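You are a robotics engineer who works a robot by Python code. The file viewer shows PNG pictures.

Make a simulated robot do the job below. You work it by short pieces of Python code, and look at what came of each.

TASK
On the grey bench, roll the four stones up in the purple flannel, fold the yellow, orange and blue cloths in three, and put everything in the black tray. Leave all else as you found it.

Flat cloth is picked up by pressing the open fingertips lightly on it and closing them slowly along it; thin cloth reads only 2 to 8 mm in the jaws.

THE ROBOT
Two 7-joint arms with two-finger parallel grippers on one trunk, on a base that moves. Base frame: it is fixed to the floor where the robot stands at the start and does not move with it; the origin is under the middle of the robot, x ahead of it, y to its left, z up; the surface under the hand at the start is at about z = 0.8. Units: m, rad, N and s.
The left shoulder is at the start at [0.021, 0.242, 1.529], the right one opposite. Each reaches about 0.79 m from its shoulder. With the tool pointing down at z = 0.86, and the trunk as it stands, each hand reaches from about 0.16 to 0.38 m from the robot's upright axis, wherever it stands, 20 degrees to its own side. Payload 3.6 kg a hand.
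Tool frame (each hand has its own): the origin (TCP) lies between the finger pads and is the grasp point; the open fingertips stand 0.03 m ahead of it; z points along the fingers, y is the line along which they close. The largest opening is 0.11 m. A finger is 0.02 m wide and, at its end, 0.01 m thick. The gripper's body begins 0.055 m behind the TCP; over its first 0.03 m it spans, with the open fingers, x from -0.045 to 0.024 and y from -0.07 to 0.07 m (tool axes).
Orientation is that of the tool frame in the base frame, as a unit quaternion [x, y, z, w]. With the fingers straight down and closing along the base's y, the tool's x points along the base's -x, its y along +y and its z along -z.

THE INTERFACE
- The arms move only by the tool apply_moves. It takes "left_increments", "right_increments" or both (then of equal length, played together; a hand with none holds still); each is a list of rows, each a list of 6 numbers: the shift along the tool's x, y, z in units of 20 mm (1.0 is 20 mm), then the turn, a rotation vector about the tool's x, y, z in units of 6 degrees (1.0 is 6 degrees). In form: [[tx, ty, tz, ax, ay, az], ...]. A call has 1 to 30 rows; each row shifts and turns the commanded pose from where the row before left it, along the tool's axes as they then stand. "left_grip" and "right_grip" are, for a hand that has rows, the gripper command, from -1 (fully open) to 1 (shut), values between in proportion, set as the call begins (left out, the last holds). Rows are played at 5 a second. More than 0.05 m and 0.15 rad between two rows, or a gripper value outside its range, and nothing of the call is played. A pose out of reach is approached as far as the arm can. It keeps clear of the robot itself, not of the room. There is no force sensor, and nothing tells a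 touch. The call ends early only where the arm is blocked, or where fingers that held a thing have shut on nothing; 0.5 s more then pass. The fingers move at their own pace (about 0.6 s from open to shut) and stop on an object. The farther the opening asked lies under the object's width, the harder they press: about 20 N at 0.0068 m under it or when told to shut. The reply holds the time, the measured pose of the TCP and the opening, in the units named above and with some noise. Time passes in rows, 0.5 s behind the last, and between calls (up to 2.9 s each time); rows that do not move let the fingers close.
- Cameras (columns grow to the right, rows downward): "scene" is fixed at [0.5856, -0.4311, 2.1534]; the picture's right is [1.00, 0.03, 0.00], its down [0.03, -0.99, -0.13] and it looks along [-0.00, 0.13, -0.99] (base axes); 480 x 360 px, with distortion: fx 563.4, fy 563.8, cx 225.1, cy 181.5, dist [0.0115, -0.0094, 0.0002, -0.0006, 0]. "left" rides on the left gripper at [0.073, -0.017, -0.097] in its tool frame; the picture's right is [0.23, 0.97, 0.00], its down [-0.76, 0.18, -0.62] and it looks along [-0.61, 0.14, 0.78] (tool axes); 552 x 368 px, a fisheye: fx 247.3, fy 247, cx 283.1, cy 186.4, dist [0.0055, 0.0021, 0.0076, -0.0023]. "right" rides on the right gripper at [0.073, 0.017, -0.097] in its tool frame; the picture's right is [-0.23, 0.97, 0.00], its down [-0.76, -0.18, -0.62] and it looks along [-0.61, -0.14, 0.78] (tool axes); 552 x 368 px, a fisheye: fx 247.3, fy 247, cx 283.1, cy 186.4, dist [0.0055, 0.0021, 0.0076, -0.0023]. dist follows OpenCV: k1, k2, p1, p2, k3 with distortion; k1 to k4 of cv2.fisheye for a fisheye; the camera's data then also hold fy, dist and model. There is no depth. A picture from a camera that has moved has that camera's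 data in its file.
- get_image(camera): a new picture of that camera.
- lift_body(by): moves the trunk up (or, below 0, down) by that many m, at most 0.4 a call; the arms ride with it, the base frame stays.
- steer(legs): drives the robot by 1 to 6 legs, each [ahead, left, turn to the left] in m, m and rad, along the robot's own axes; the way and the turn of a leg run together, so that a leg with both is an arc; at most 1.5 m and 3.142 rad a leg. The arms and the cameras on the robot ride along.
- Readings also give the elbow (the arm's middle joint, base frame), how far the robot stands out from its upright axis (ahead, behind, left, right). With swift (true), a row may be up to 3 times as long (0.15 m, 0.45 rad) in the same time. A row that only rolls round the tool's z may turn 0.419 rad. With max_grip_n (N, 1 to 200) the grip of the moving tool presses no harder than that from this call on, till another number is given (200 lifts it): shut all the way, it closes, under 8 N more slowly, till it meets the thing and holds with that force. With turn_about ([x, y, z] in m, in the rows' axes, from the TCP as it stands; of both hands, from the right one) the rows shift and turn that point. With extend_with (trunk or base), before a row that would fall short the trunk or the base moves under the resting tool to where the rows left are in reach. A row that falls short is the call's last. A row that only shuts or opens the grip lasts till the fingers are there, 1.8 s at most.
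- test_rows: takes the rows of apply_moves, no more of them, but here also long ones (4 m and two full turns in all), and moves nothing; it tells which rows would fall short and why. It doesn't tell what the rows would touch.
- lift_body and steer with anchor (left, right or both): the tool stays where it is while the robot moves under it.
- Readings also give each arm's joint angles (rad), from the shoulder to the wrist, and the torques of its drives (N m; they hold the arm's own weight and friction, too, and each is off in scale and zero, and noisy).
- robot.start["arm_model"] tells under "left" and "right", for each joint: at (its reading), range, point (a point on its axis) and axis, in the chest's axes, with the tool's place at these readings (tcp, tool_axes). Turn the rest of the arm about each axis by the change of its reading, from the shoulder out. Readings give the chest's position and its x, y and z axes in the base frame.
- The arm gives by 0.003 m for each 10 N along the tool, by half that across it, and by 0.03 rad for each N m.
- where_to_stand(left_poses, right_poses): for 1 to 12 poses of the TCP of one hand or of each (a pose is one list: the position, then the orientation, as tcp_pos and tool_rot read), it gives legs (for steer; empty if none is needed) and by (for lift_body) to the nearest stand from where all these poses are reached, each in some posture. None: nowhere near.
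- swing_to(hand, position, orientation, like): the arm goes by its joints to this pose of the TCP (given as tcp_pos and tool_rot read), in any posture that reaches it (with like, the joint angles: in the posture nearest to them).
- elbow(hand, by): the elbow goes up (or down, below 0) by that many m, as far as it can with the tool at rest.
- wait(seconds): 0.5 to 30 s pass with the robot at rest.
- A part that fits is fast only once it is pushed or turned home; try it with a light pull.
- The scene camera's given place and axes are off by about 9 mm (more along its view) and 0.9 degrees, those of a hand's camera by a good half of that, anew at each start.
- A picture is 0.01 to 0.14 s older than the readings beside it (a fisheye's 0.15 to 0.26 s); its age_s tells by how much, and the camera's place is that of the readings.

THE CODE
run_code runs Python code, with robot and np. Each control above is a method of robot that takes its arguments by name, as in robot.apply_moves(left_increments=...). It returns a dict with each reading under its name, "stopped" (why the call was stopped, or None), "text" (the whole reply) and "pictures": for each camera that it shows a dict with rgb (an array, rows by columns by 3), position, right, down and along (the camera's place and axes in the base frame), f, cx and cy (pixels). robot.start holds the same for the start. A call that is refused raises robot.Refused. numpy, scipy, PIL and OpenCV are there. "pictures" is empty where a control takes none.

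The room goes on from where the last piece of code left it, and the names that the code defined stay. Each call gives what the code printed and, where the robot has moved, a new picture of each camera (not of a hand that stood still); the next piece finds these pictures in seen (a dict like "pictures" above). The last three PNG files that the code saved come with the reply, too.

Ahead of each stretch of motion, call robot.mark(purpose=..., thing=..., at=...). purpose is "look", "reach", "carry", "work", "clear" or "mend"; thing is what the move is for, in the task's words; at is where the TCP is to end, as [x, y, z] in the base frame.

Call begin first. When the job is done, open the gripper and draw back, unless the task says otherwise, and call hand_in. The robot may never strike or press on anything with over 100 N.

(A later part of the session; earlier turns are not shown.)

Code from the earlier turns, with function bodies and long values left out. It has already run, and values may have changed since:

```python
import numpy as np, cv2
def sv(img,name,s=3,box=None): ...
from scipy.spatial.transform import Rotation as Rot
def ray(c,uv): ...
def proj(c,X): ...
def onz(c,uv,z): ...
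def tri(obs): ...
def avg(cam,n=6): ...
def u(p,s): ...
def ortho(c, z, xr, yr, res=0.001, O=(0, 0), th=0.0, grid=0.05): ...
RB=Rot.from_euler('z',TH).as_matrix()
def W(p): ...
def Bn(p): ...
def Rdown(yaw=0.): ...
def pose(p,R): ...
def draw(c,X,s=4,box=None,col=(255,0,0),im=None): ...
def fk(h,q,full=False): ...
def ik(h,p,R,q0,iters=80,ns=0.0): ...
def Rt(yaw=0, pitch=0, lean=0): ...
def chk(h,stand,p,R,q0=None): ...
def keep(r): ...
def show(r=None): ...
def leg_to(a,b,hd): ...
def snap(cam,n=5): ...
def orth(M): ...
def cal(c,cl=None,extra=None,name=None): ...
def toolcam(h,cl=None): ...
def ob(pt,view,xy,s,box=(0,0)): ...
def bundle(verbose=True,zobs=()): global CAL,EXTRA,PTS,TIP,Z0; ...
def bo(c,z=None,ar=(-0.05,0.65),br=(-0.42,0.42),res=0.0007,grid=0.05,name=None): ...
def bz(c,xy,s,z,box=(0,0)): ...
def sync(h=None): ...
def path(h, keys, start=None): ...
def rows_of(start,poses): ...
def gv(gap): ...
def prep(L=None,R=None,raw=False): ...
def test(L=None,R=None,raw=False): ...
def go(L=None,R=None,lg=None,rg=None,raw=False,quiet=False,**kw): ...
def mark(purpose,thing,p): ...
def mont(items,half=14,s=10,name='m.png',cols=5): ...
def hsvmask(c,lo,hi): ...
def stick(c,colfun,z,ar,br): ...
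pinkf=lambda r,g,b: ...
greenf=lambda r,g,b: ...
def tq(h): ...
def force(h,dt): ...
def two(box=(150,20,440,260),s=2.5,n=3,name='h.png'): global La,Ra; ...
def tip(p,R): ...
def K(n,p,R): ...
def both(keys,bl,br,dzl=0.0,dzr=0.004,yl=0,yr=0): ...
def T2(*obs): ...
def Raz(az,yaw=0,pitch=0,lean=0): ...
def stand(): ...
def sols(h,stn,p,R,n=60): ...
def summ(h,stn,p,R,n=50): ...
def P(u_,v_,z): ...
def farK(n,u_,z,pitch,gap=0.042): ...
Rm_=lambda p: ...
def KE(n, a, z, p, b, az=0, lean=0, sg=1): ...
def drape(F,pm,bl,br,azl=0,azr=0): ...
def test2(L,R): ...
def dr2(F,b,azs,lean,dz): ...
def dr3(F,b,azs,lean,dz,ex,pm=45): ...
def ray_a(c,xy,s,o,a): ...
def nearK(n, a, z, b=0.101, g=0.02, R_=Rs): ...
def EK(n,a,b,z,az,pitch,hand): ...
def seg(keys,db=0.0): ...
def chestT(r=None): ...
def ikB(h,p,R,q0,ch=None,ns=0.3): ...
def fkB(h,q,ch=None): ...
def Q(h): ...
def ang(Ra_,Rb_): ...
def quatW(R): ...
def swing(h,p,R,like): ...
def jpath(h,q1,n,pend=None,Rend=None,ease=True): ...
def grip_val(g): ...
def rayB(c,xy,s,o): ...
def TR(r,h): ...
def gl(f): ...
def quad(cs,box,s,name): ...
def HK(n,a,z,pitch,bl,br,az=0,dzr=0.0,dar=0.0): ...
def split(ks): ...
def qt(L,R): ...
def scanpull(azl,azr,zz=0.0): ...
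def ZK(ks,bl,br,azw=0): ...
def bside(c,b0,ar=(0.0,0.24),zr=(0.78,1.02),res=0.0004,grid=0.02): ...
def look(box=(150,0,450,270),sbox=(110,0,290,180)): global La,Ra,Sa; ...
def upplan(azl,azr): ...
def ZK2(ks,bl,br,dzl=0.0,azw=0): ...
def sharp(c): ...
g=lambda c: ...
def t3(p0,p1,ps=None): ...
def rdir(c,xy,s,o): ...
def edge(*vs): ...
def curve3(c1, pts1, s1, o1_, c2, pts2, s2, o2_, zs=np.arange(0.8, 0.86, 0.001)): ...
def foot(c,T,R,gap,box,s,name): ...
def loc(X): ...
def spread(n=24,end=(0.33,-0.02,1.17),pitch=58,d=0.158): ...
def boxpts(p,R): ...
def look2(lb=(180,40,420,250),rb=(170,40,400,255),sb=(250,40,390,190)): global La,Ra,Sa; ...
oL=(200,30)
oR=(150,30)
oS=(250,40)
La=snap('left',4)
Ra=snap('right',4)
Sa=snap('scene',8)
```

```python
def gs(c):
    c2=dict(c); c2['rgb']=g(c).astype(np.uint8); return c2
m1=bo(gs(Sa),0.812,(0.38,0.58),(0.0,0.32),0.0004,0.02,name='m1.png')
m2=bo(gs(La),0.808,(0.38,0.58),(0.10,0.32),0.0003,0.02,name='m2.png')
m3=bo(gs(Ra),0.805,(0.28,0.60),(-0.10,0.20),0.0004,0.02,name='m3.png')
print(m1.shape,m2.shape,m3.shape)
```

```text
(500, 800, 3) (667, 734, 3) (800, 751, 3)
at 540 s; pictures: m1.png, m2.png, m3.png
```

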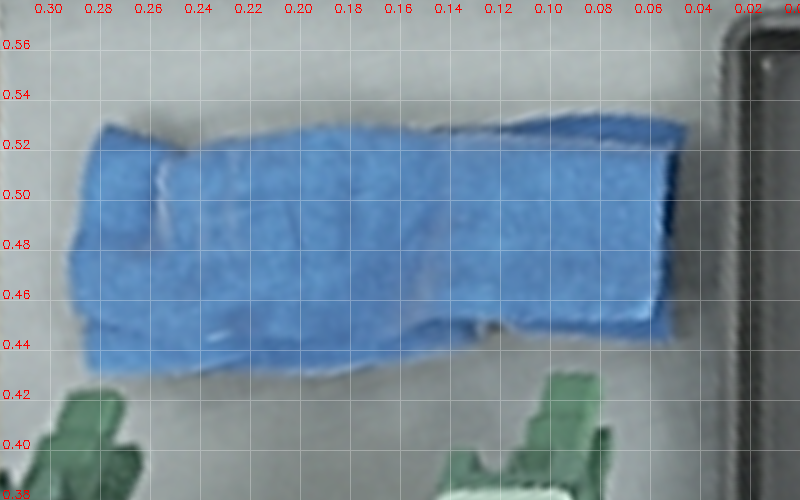

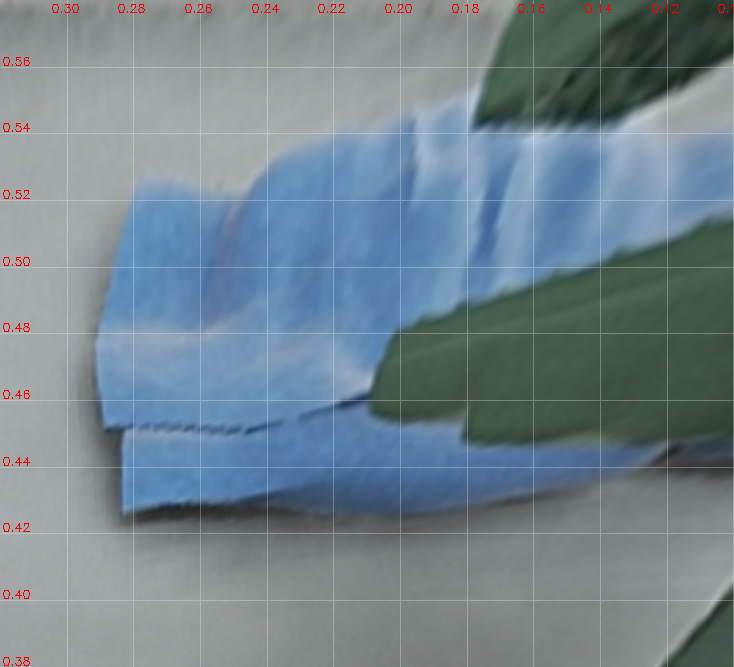

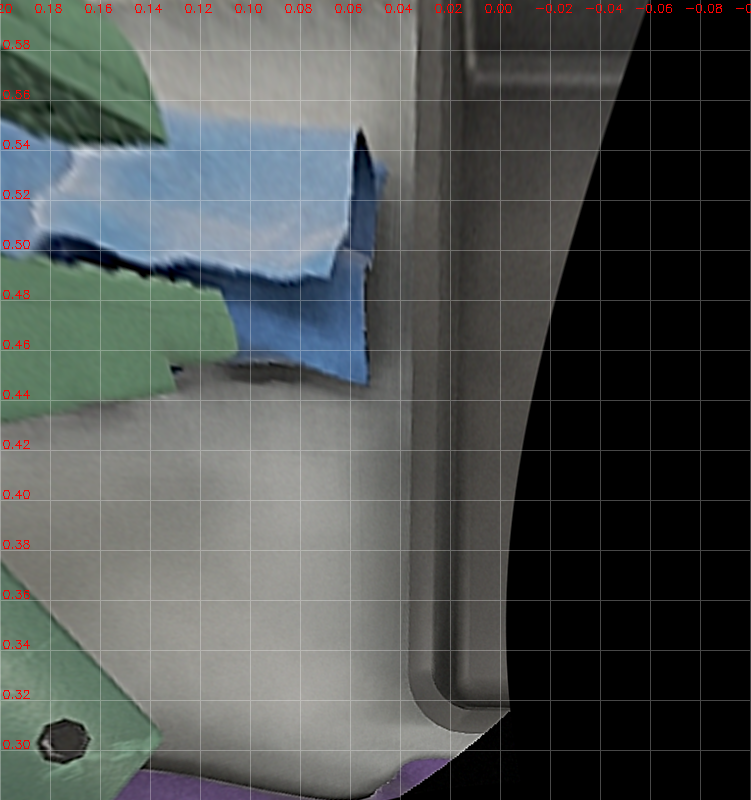

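```python
La=snap('left',8); Ra=snap('right',8)
sv(g(La),'l.png',7,(225,50,345,230)); sv(g(Ra),'r.png',9,(230,60,340,190))
```

```text
at 540 s; pictures: l.png, r.png
```

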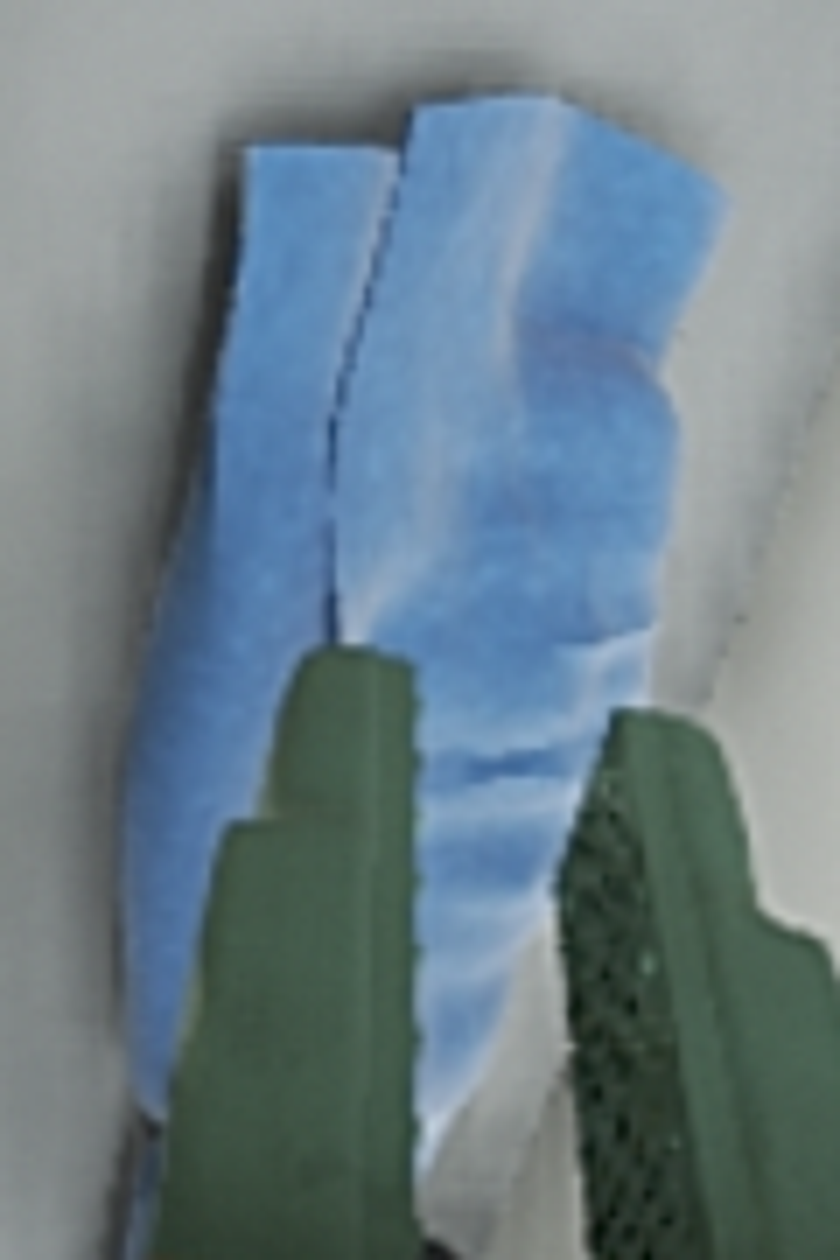

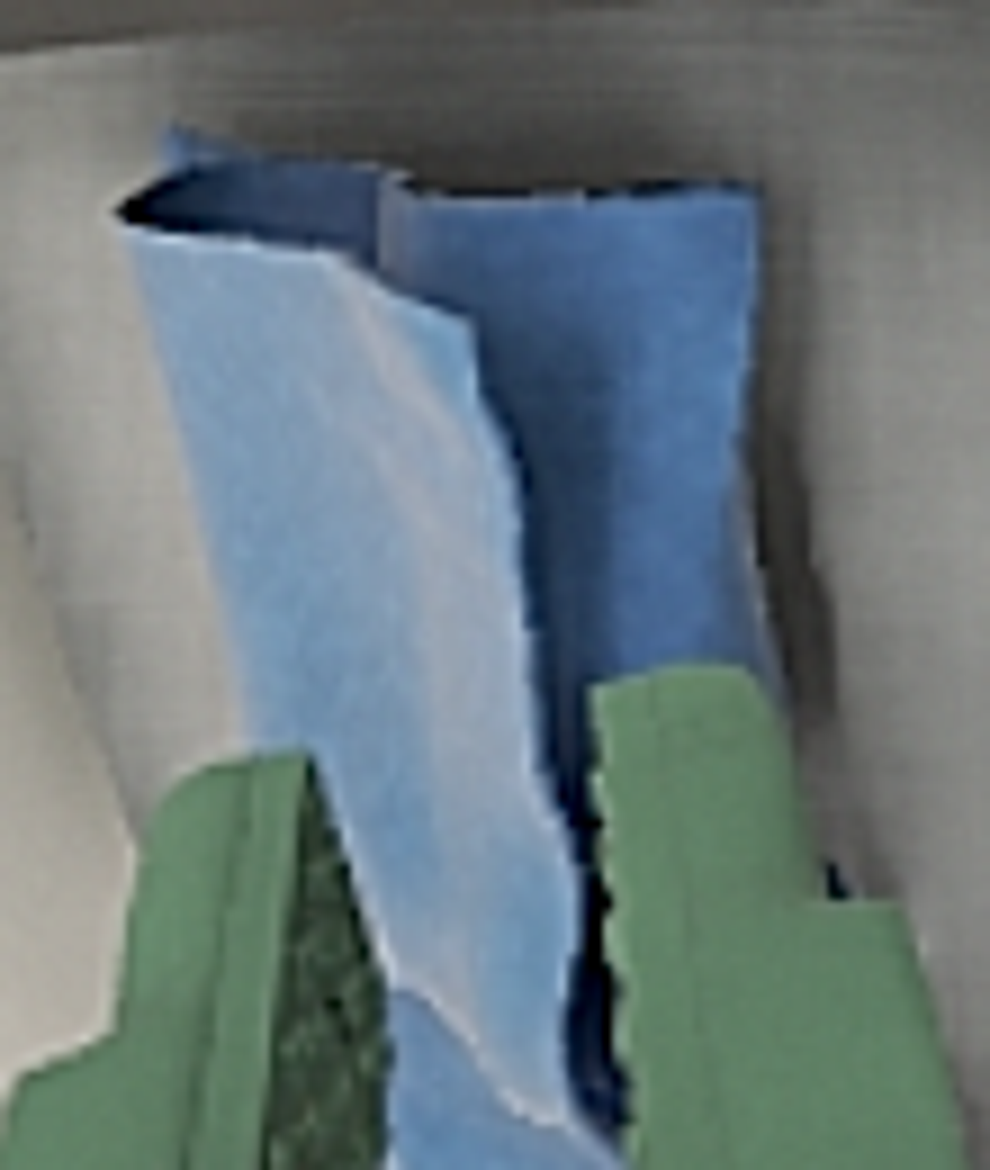

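```python
c,Rc=chestT(); print(c,Rc.round(3))
for pl,pr,al,ar_ in [(6,6,0.453,0.471),(10,10,0.468,0.486),(12,12,0.477,0.495)]:
    Lk=[K(8,(al,0.258,0.805),Raz(0,-90,pl))]; Rk=[K(8,(ar_,0.075,0.808),Raz(0,90,pr))]
    print(pl,qt(Lk,Rk)[:600]); 
    for h,k in (('left',Lk),('right',Rk)):
        q,e,er,el=ikB(h,k[0][1],k[0][2],Q(h)); print(h,np.round(q,2),round(e,4),round(er,3),el.round(3))
def pose(p,R): return [float(x) for x in W(p)]+[float(x) for x in Rot.from_matrix(RB@R).as_quat()]
r=robot.where_to_stand(left_poses=[pose(*K(1,(0.477,0.258,0.805),Raz(0,-90,10))[1:])],right_poses=[pose(*K(1,(0.495,0.075,0.808),Raz(0,90,10))[1:])]); print(r['text'])
print([ (j['range']) for j in robot.start['arm_model']['right']['joints']] if 'joints' in robot.start['arm_model']['right'] else robot.start['arm_model']['right'].keys())
```

```text
[-0.1398  0.1561  1.1381] [[ 0.981  0.     0.195]
 [-0.     1.    -0.   ]
 [-0.195 -0.     0.981]]
6 every row is in reach
left [ 1.31  0.02 -0.8   0.76  1.28 -1.94 -0.44] 0.0 0.0 [0.168 0.382 1.014]
right [ 1.46 -0.14 -0.87  0.37  1.26 -1.72 -0.63] 0.0001 0.0 [ 0.177 -0.021  1.06 ]
10 every row is in reach
left [ 1.31  0.02 -0.8   0.76  1.21 -1.84 -0.48] 0.0 0.0 [0.168 0.382 1.014]
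right [ 1.46 -0.14 -0.88  0.36  1.2  -1.62 -0.67] 0.0001 0.0 [ 0.177 -0.02   1.06 ]
12 every row is in reach
left [ 1.31  0.01 -0.81  0.74  1.17 -1.79 -0.51] 0.0 0.0 [0.169 0.38  1.015]
right [ 1.48 -0.17 -0.86  0.28  1.15 -1.54 -0.73] 0.0001 0.0 [ 0.176 -0.011  1.068]
legs: []
by: -0.2
dict_keys(['at', 'range', 'point', 'axis', 'slides', 'tcp', 'tool_axes'])
at 540 s; pictures: scene
```

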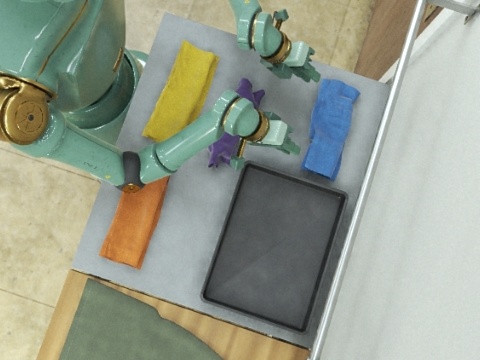

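```python
mark('reach','blue cloth',(0.453,0.258,0.83))
Lk=[K(4,(0.435,0.255,0.868),Raz(0,-90,24)),K(5,(0.453,0.258,0.835),Raz(0,-90,6))]
Rk=[K(4,(0.448,0.072,0.874),Raz(0,90,24)),K(5,(0.470,0.075,0.845),Raz(0,90,6))]
print(qt(Lk,Rk)[:200])
go(Lk,Rk,lg=0.06,rg=0.06)
La=snap('left',5); Ra=snap('right',5)
foot(La,np.array([0.453,0.258,0.803]),Raz(0,-90,6),0.06,(170,40,420,250),4,'l.png')
foot(Ra,np.array([0.470,0.075,0.803]),Raz(0,90,6),0.06,(150,40,400,250),4,'r.png')
```

```text
every row is in reach
left at [0.4502 0.2588 0.865 ] err mm [0.4 0.8 0.2] deg [ 0.   0.3 -0.2] gap 0.0601
right at [0.4669 0.0765 0.8745] err mm [ 0.   1.5 -0.3] deg [-0.1  0.2 -0.1] gap 0.0598
left B [0.4502 0.2588 0.865 ] z [ 0.1    0.    -0.995] y [ 0.995 -0.004  0.1  ] gap 0.0601 q [1.3, -0.02, -0.63, 0.82, 1.23, -2.11, -0.39] elb [0.17 0.37 1.01]
right B [0.4669 0.0765 0.8745] z [ 0.1   -0.002 -0.995] y [-0.995  0.001 -0.1  ] gap 0.0598 q [1.4, -0.19, -0.38, 0.52, 0.9, -1.98, -0.57] elb [ 0.17 -0.02  1.05]
t 541.9 base [-0.21   0.157] -0.1 chest z 1.1382 out [0.73, 0.31, 0.3, 0.3] stopped None
at 542 s; pictures: scene, right, left, l.png, r.png
```

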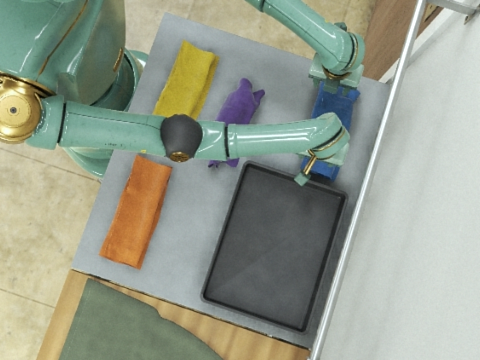

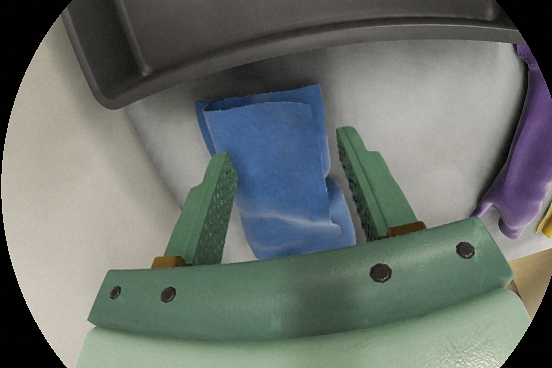

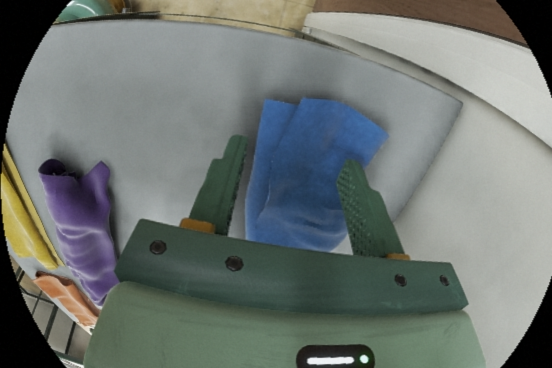

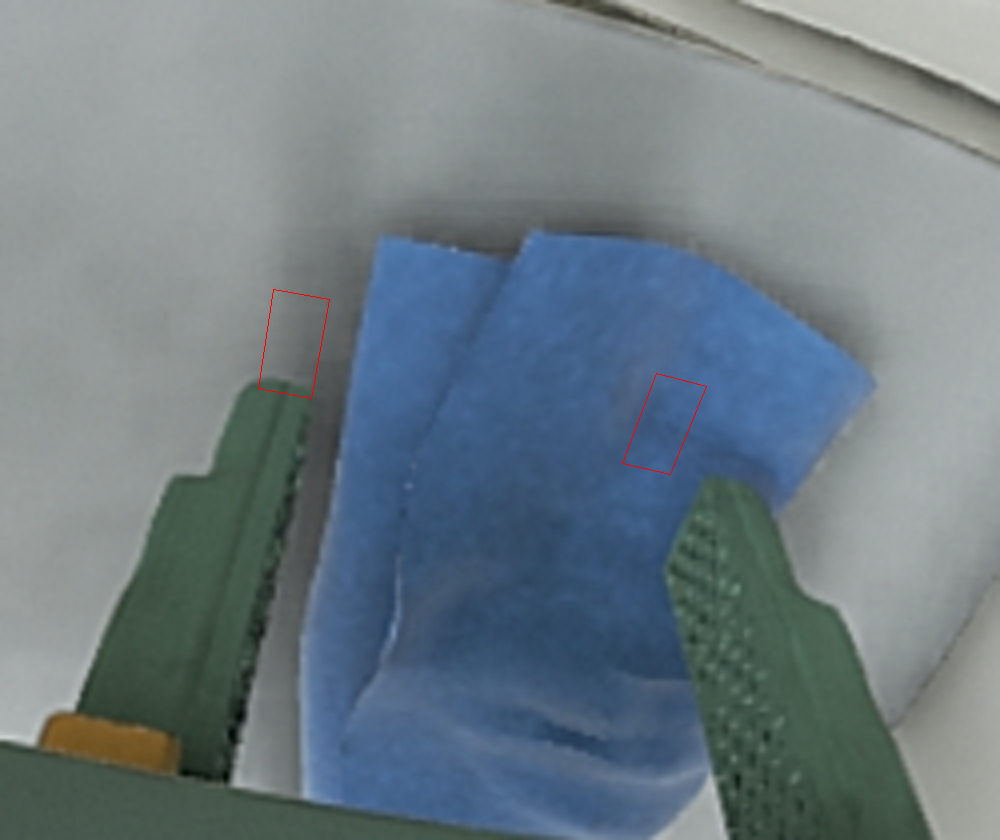

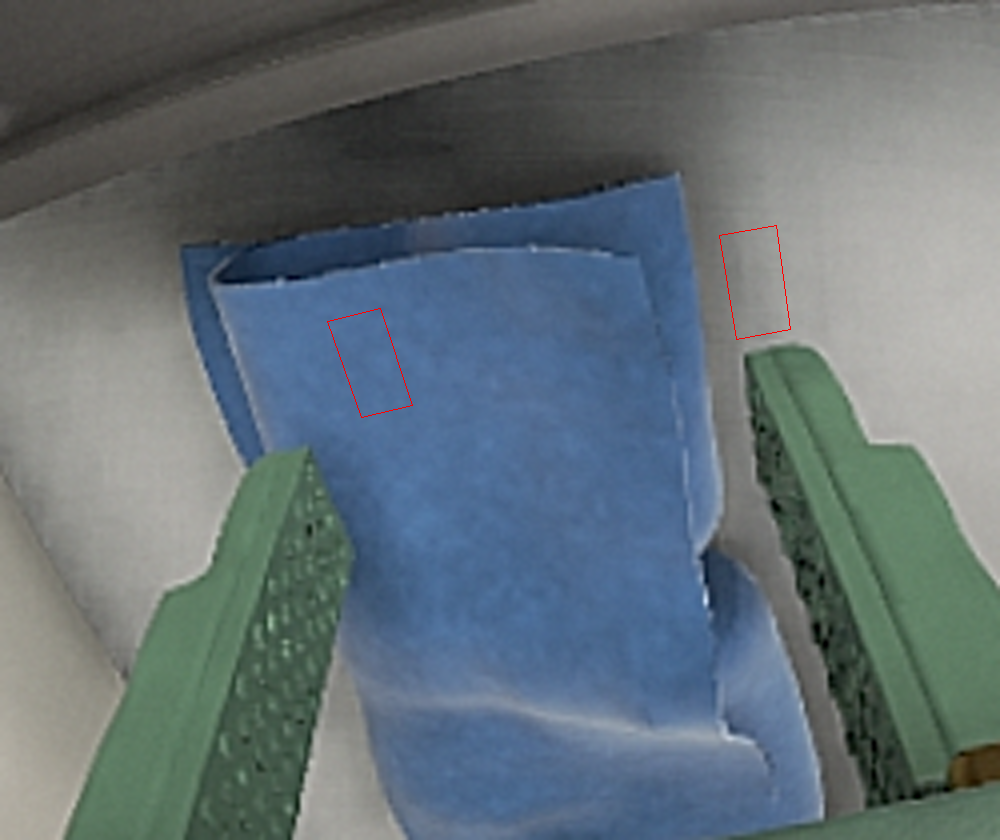

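```python
mark('reach','blue cloth',(0.451,0.258,0.832))
Lk=[K(5,(0.454,0.258,0.8020),Raz(0,-90,6))]
Rk=[K(5,(0.471,0.074,0.8060),Raz(0,90,6))]
go(Lk,Rk,quiet=True)
look2((170,40,420,250),(150,40,400,250),(280,50,400,200))
```

```text
left at [0.4511 0.2581 0.8329] err mm [0.2 0.1 1.1] deg [-0.   0.2 -0.3] gap 0.0594
right at [0.468  0.0755 0.8381] err mm [0.1 1.5 2.3] deg [-0.1  0.2 -0.1] gap 0.0594
at 543 s; pictures: scene, right, left, l.png, r.png, s.png
```

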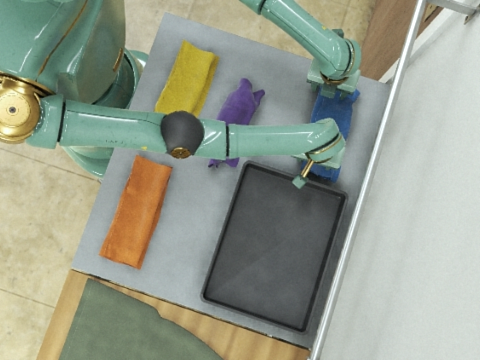

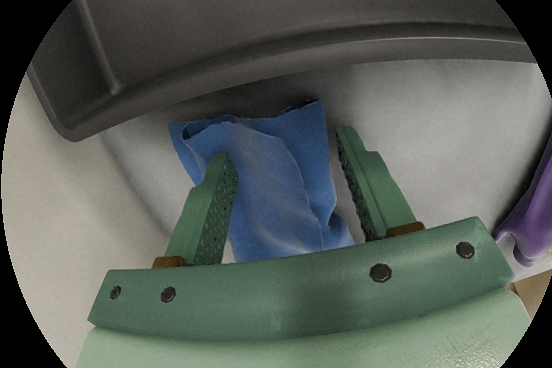

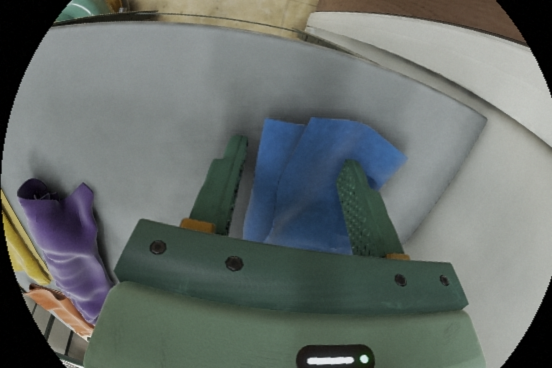

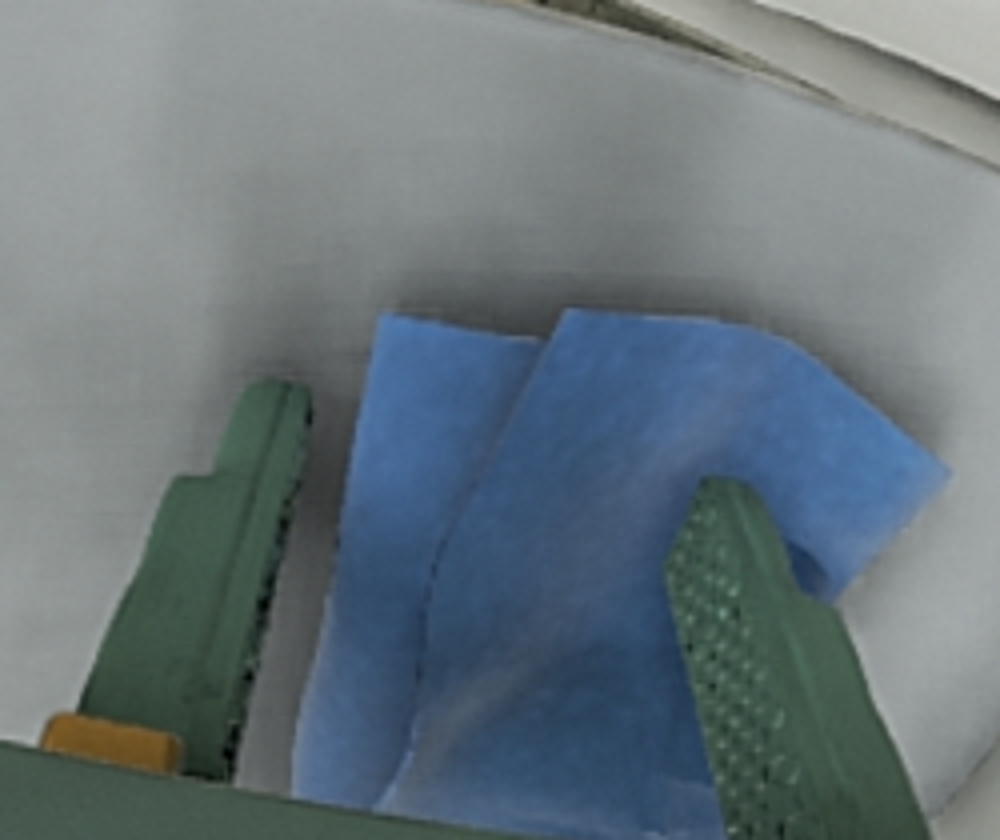

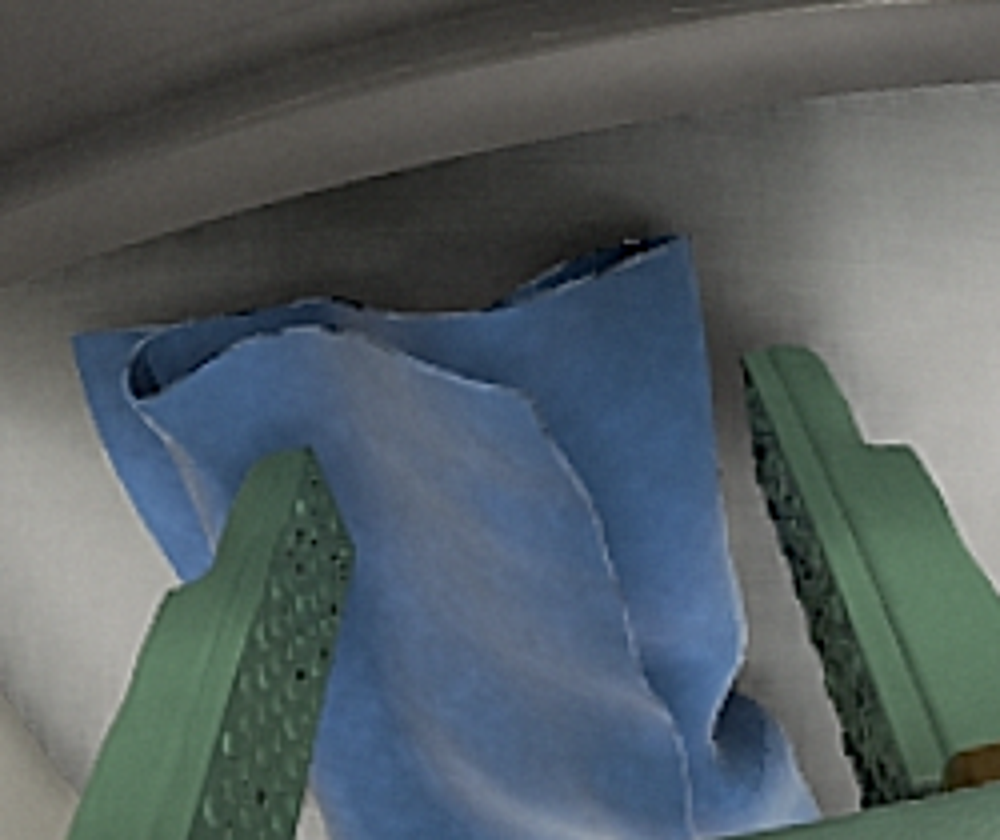

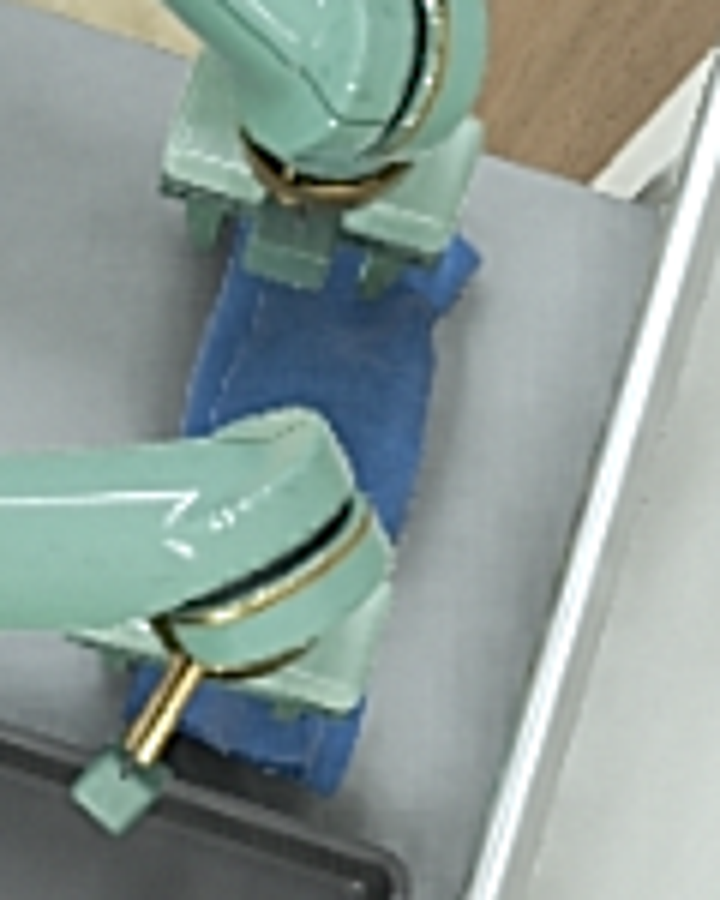

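```python
mark('reach','blue cloth',(0.465,0.258,0.832))
Lk=[K(8,(0.470,0.258,0.8020),Raz(0,-90,10)),(3,None,None)]
Rk=[K(8,(0.485,0.074,0.8065),Raz(0,90,10)),(3,None,None)]
print(qt(Lk,Rk)[:200])
go(Lk,Rk,lg=0,rg=0,max_grip_n=7.5,quiet=True)
look2((170,40,420,250),(150,40,400,250),(280,50,400,200))
```

```text
every row is in reach
left at [0.4643 0.2578 0.8325] err mm [-0.5 -0.2  1. ] deg [ 0.3 -0.2 -0.2] gap 0.0039
right at [0.4798 0.0757 0.8373] err mm [0.  1.7 1.3] deg [ 0.1 -0.2 -0.1] gap 0.0153
at 548 s; pictures: scene, right, left, l.png, r.png, s.png
```

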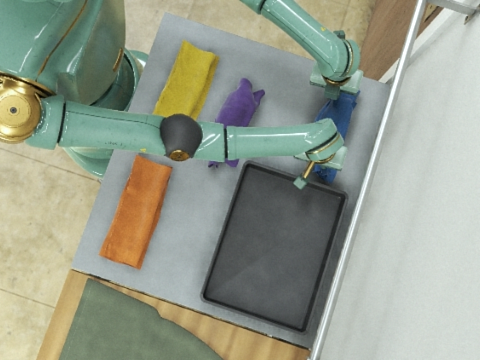

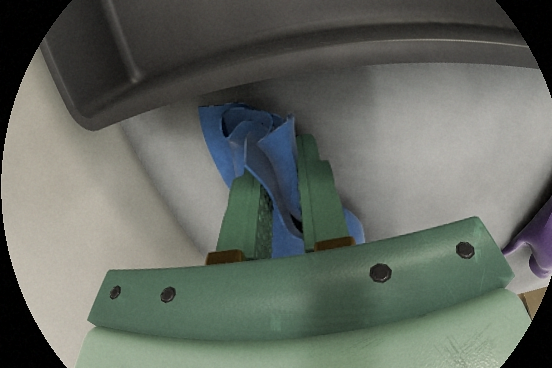

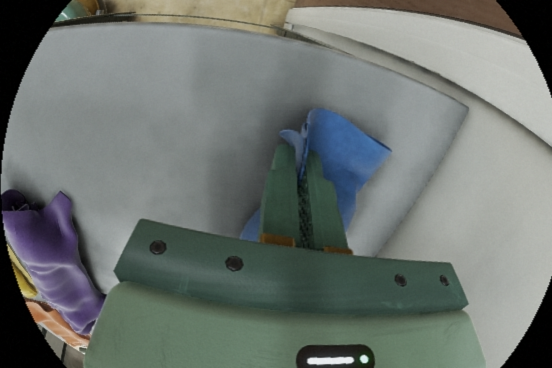

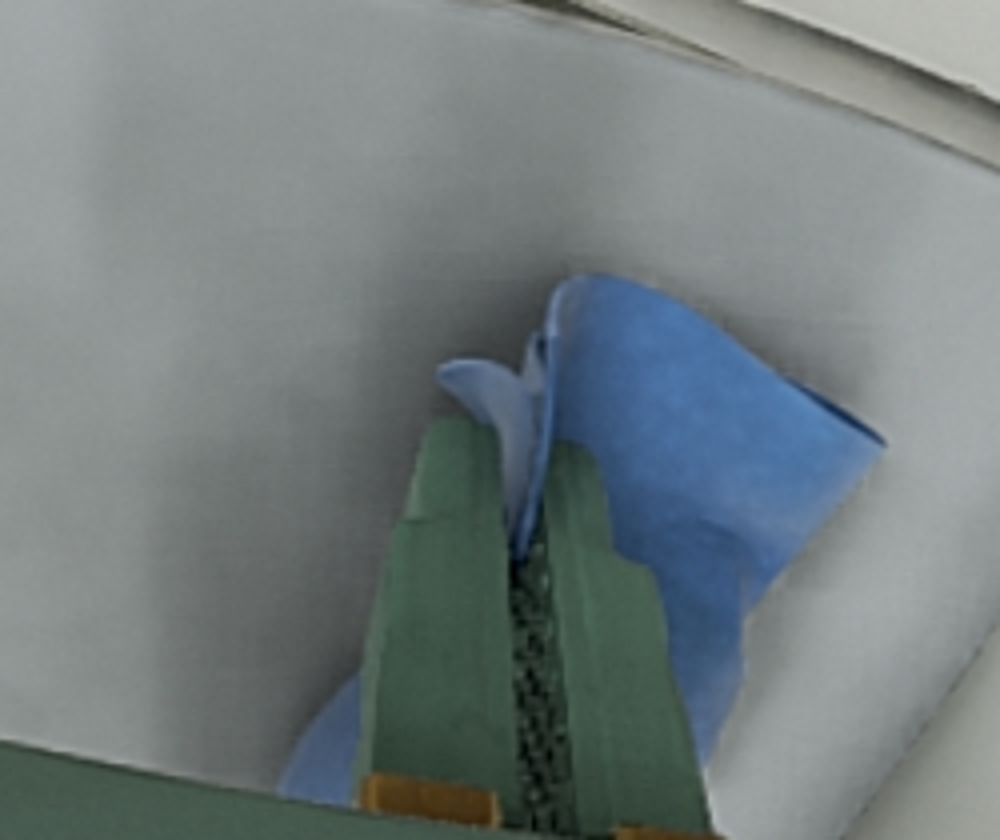

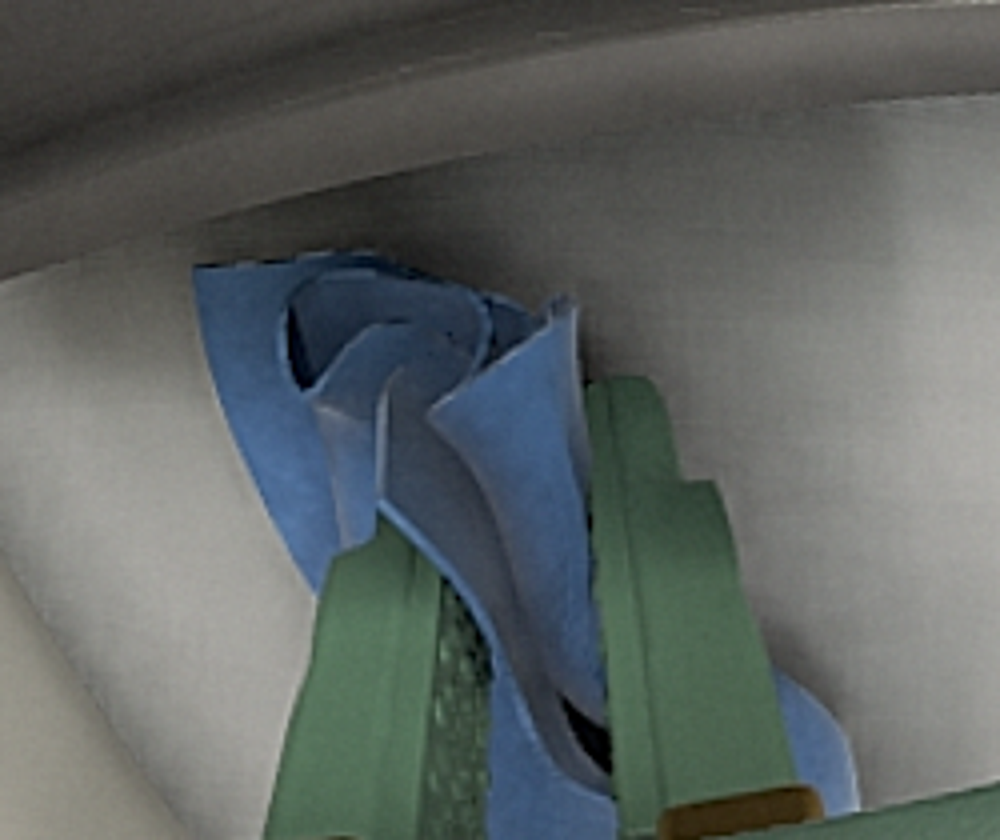

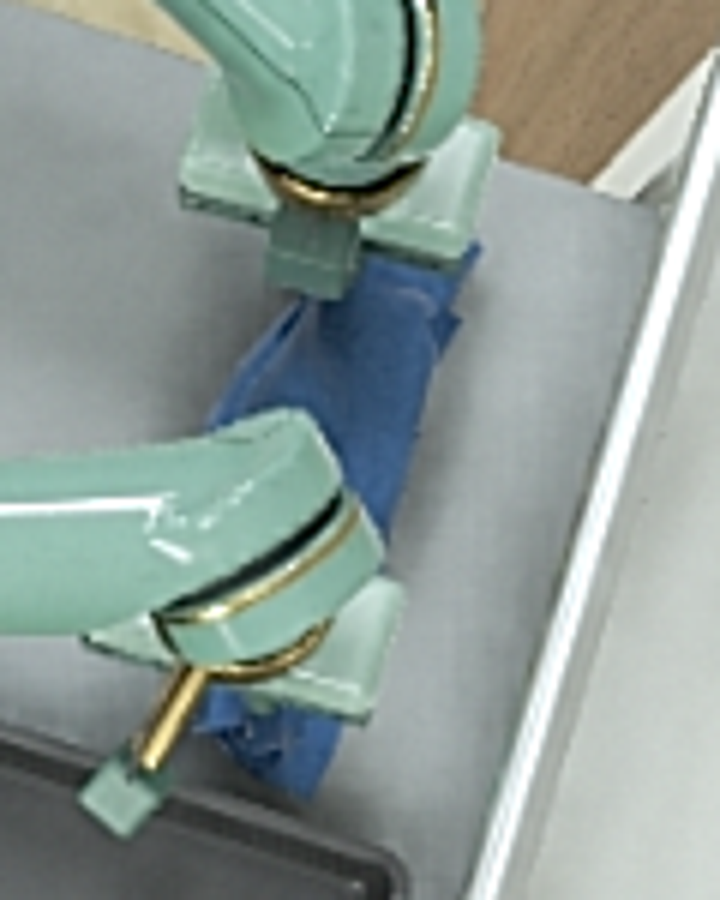

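```python
mark('carry','blue cloth',(0.455,0.258,0.875))
Lk=[(3,None,None),K(6,(0.466,0.259,0.848),Raz(0,-90,16))]
Rk=[(3,None,None),K(6,(0.478,0.073,0.852),Raz(0,90,16))]
print(qt(Lk,Rk)[:200])
go(Lk,Rk,lg=0,rg=0,max_grip_n=20,quiet=True)
look2((170,40,420,250),(150,40,400,250),(280,50,400,200))
```

```text
every row is in reach
left at [0.4577 0.2594 0.8764] err mm [-0.1  0.4 -0.4] deg [ 0.1  0.3 -0.2] gap 0.0038
right at [0.4694 0.0745 0.8803] err mm [-0.3  1.5 -0.5] deg [ 0.1  0.2 -0. ] gap 0.0052
at 551 s; pictures: scene, right, left, l.png, r.png, s.png
```

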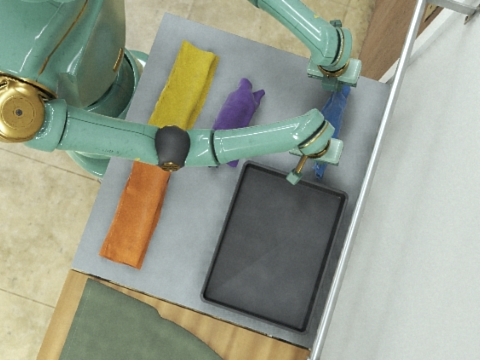

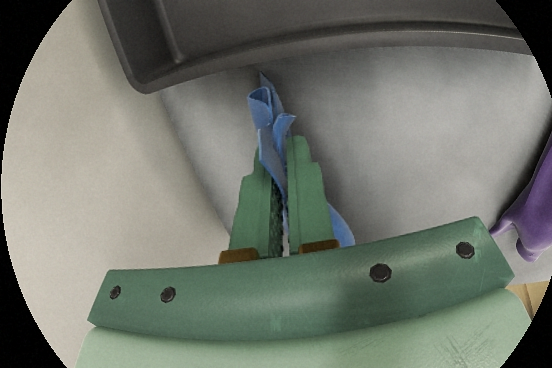

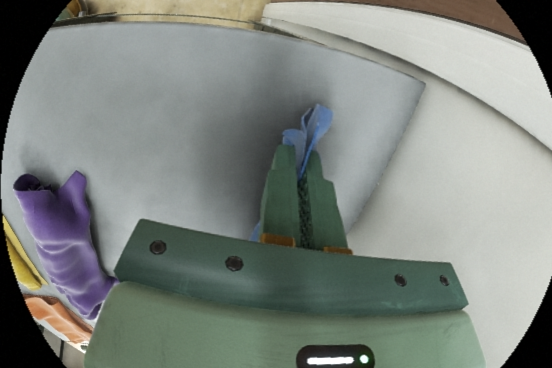

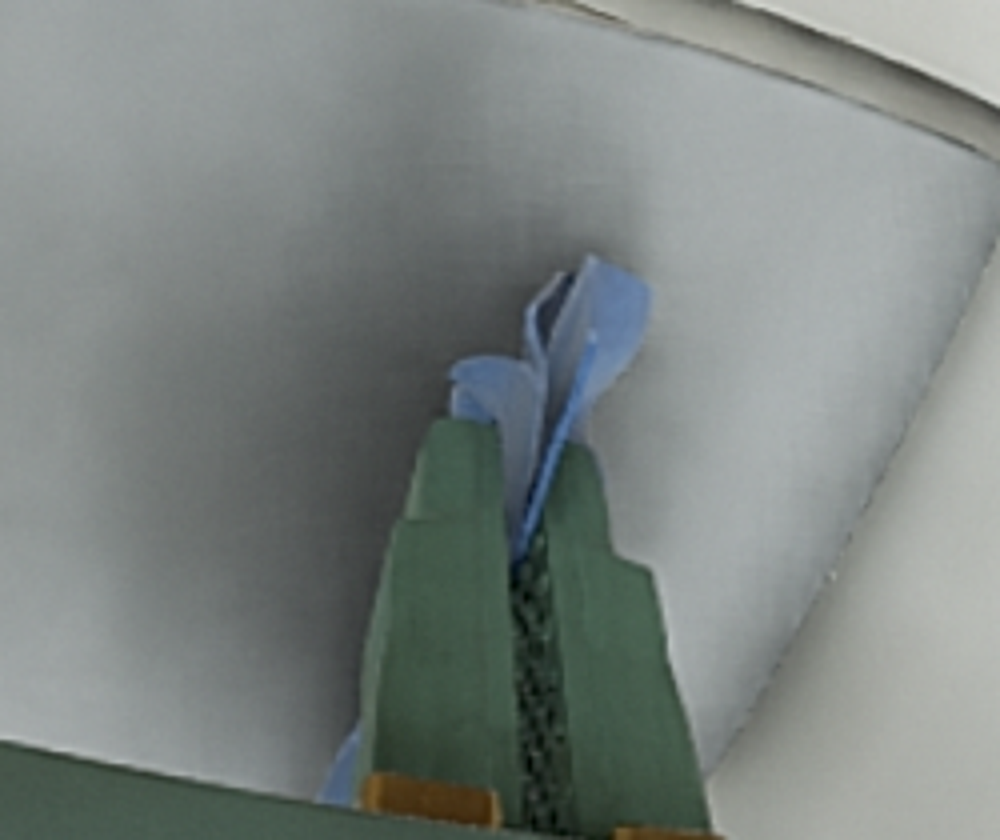

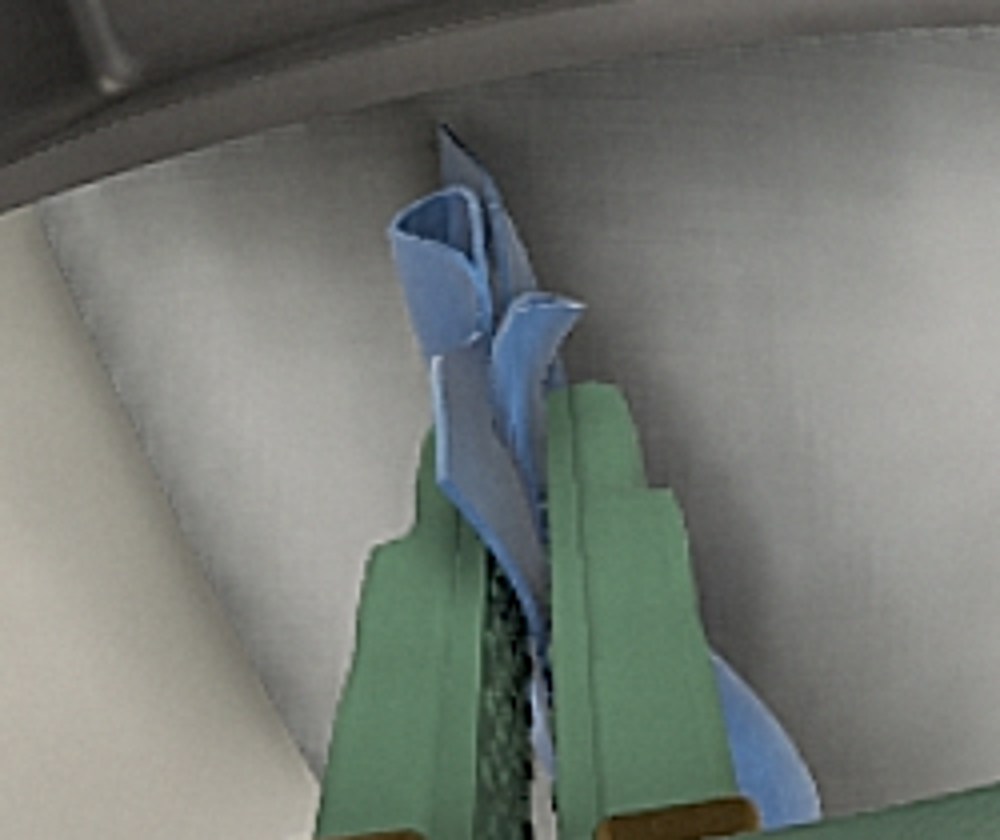

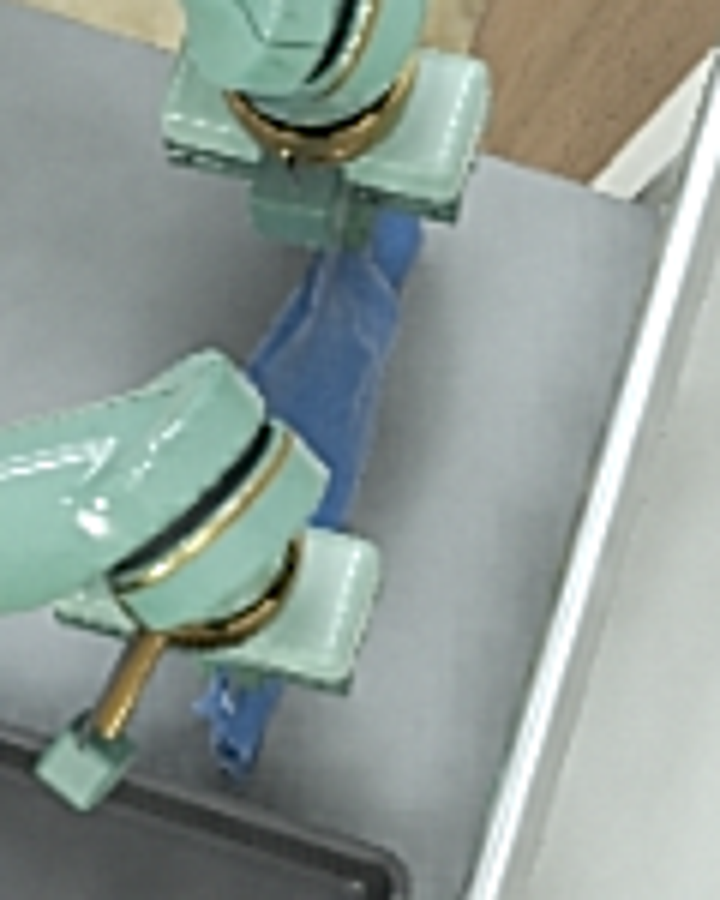

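```python
mark('carry','blue cloth',(0.425,-0.056,0.945))
Lk=[K(6,(0.440,0.252,0.922),Raz(0,-90,26))]
Rk=[K(6,(0.440,0.064,0.926),Raz(0,90,26))]
print(qt(Lk,Rk)[:200])
go(Lk,Rk,quiet=True)
r=keep(robot.steer(legs=[leg_to(-0.21,-0.15,0)])); sync(); show()
look2((120,20,450,250),(120,20,450,250),(200,130,380,350))
```

```text
every row is in reach
left at [0.4271 0.2527 0.948 ] err mm [ 0.2  0.7 -1. ] deg [ 0.1  0.4 -0.4] gap 0.0038
right at [0.4267 0.0648 0.9529] err mm [-0.2  0.8 -0.1] deg [0.2 0.2 0.2] gap 0.0052
left B [ 0.4277 -0.0543  0.9481] z [ 0.438  0.    -0.899] y [ 0.899 -0.008  0.438] gap 0.0038 q [1.17, 0.11, -0.65, 1.46, 1.23, -2.28, -0.1] elb [0.15 0.11 0.98]
right B [ 0.4277 -0.242   0.9524] z [ 0.435  0.004 -0.9  ] y [-0.9    0.002 -0.435] gap 0.0052 q [1.06, -0.13, -0.33, 1.45, 0.93, -2.4, -0.3] elb [ 0.13 -0.34  0.95]
t 554.7 base [-0.211 -0.15 ] -0.4 chest z 1.1381 out [0.66, 0.31, 0.33, 0.3] stopped None
at 555 s; pictures: scene, right, left, l.png, r.png, s.png
```

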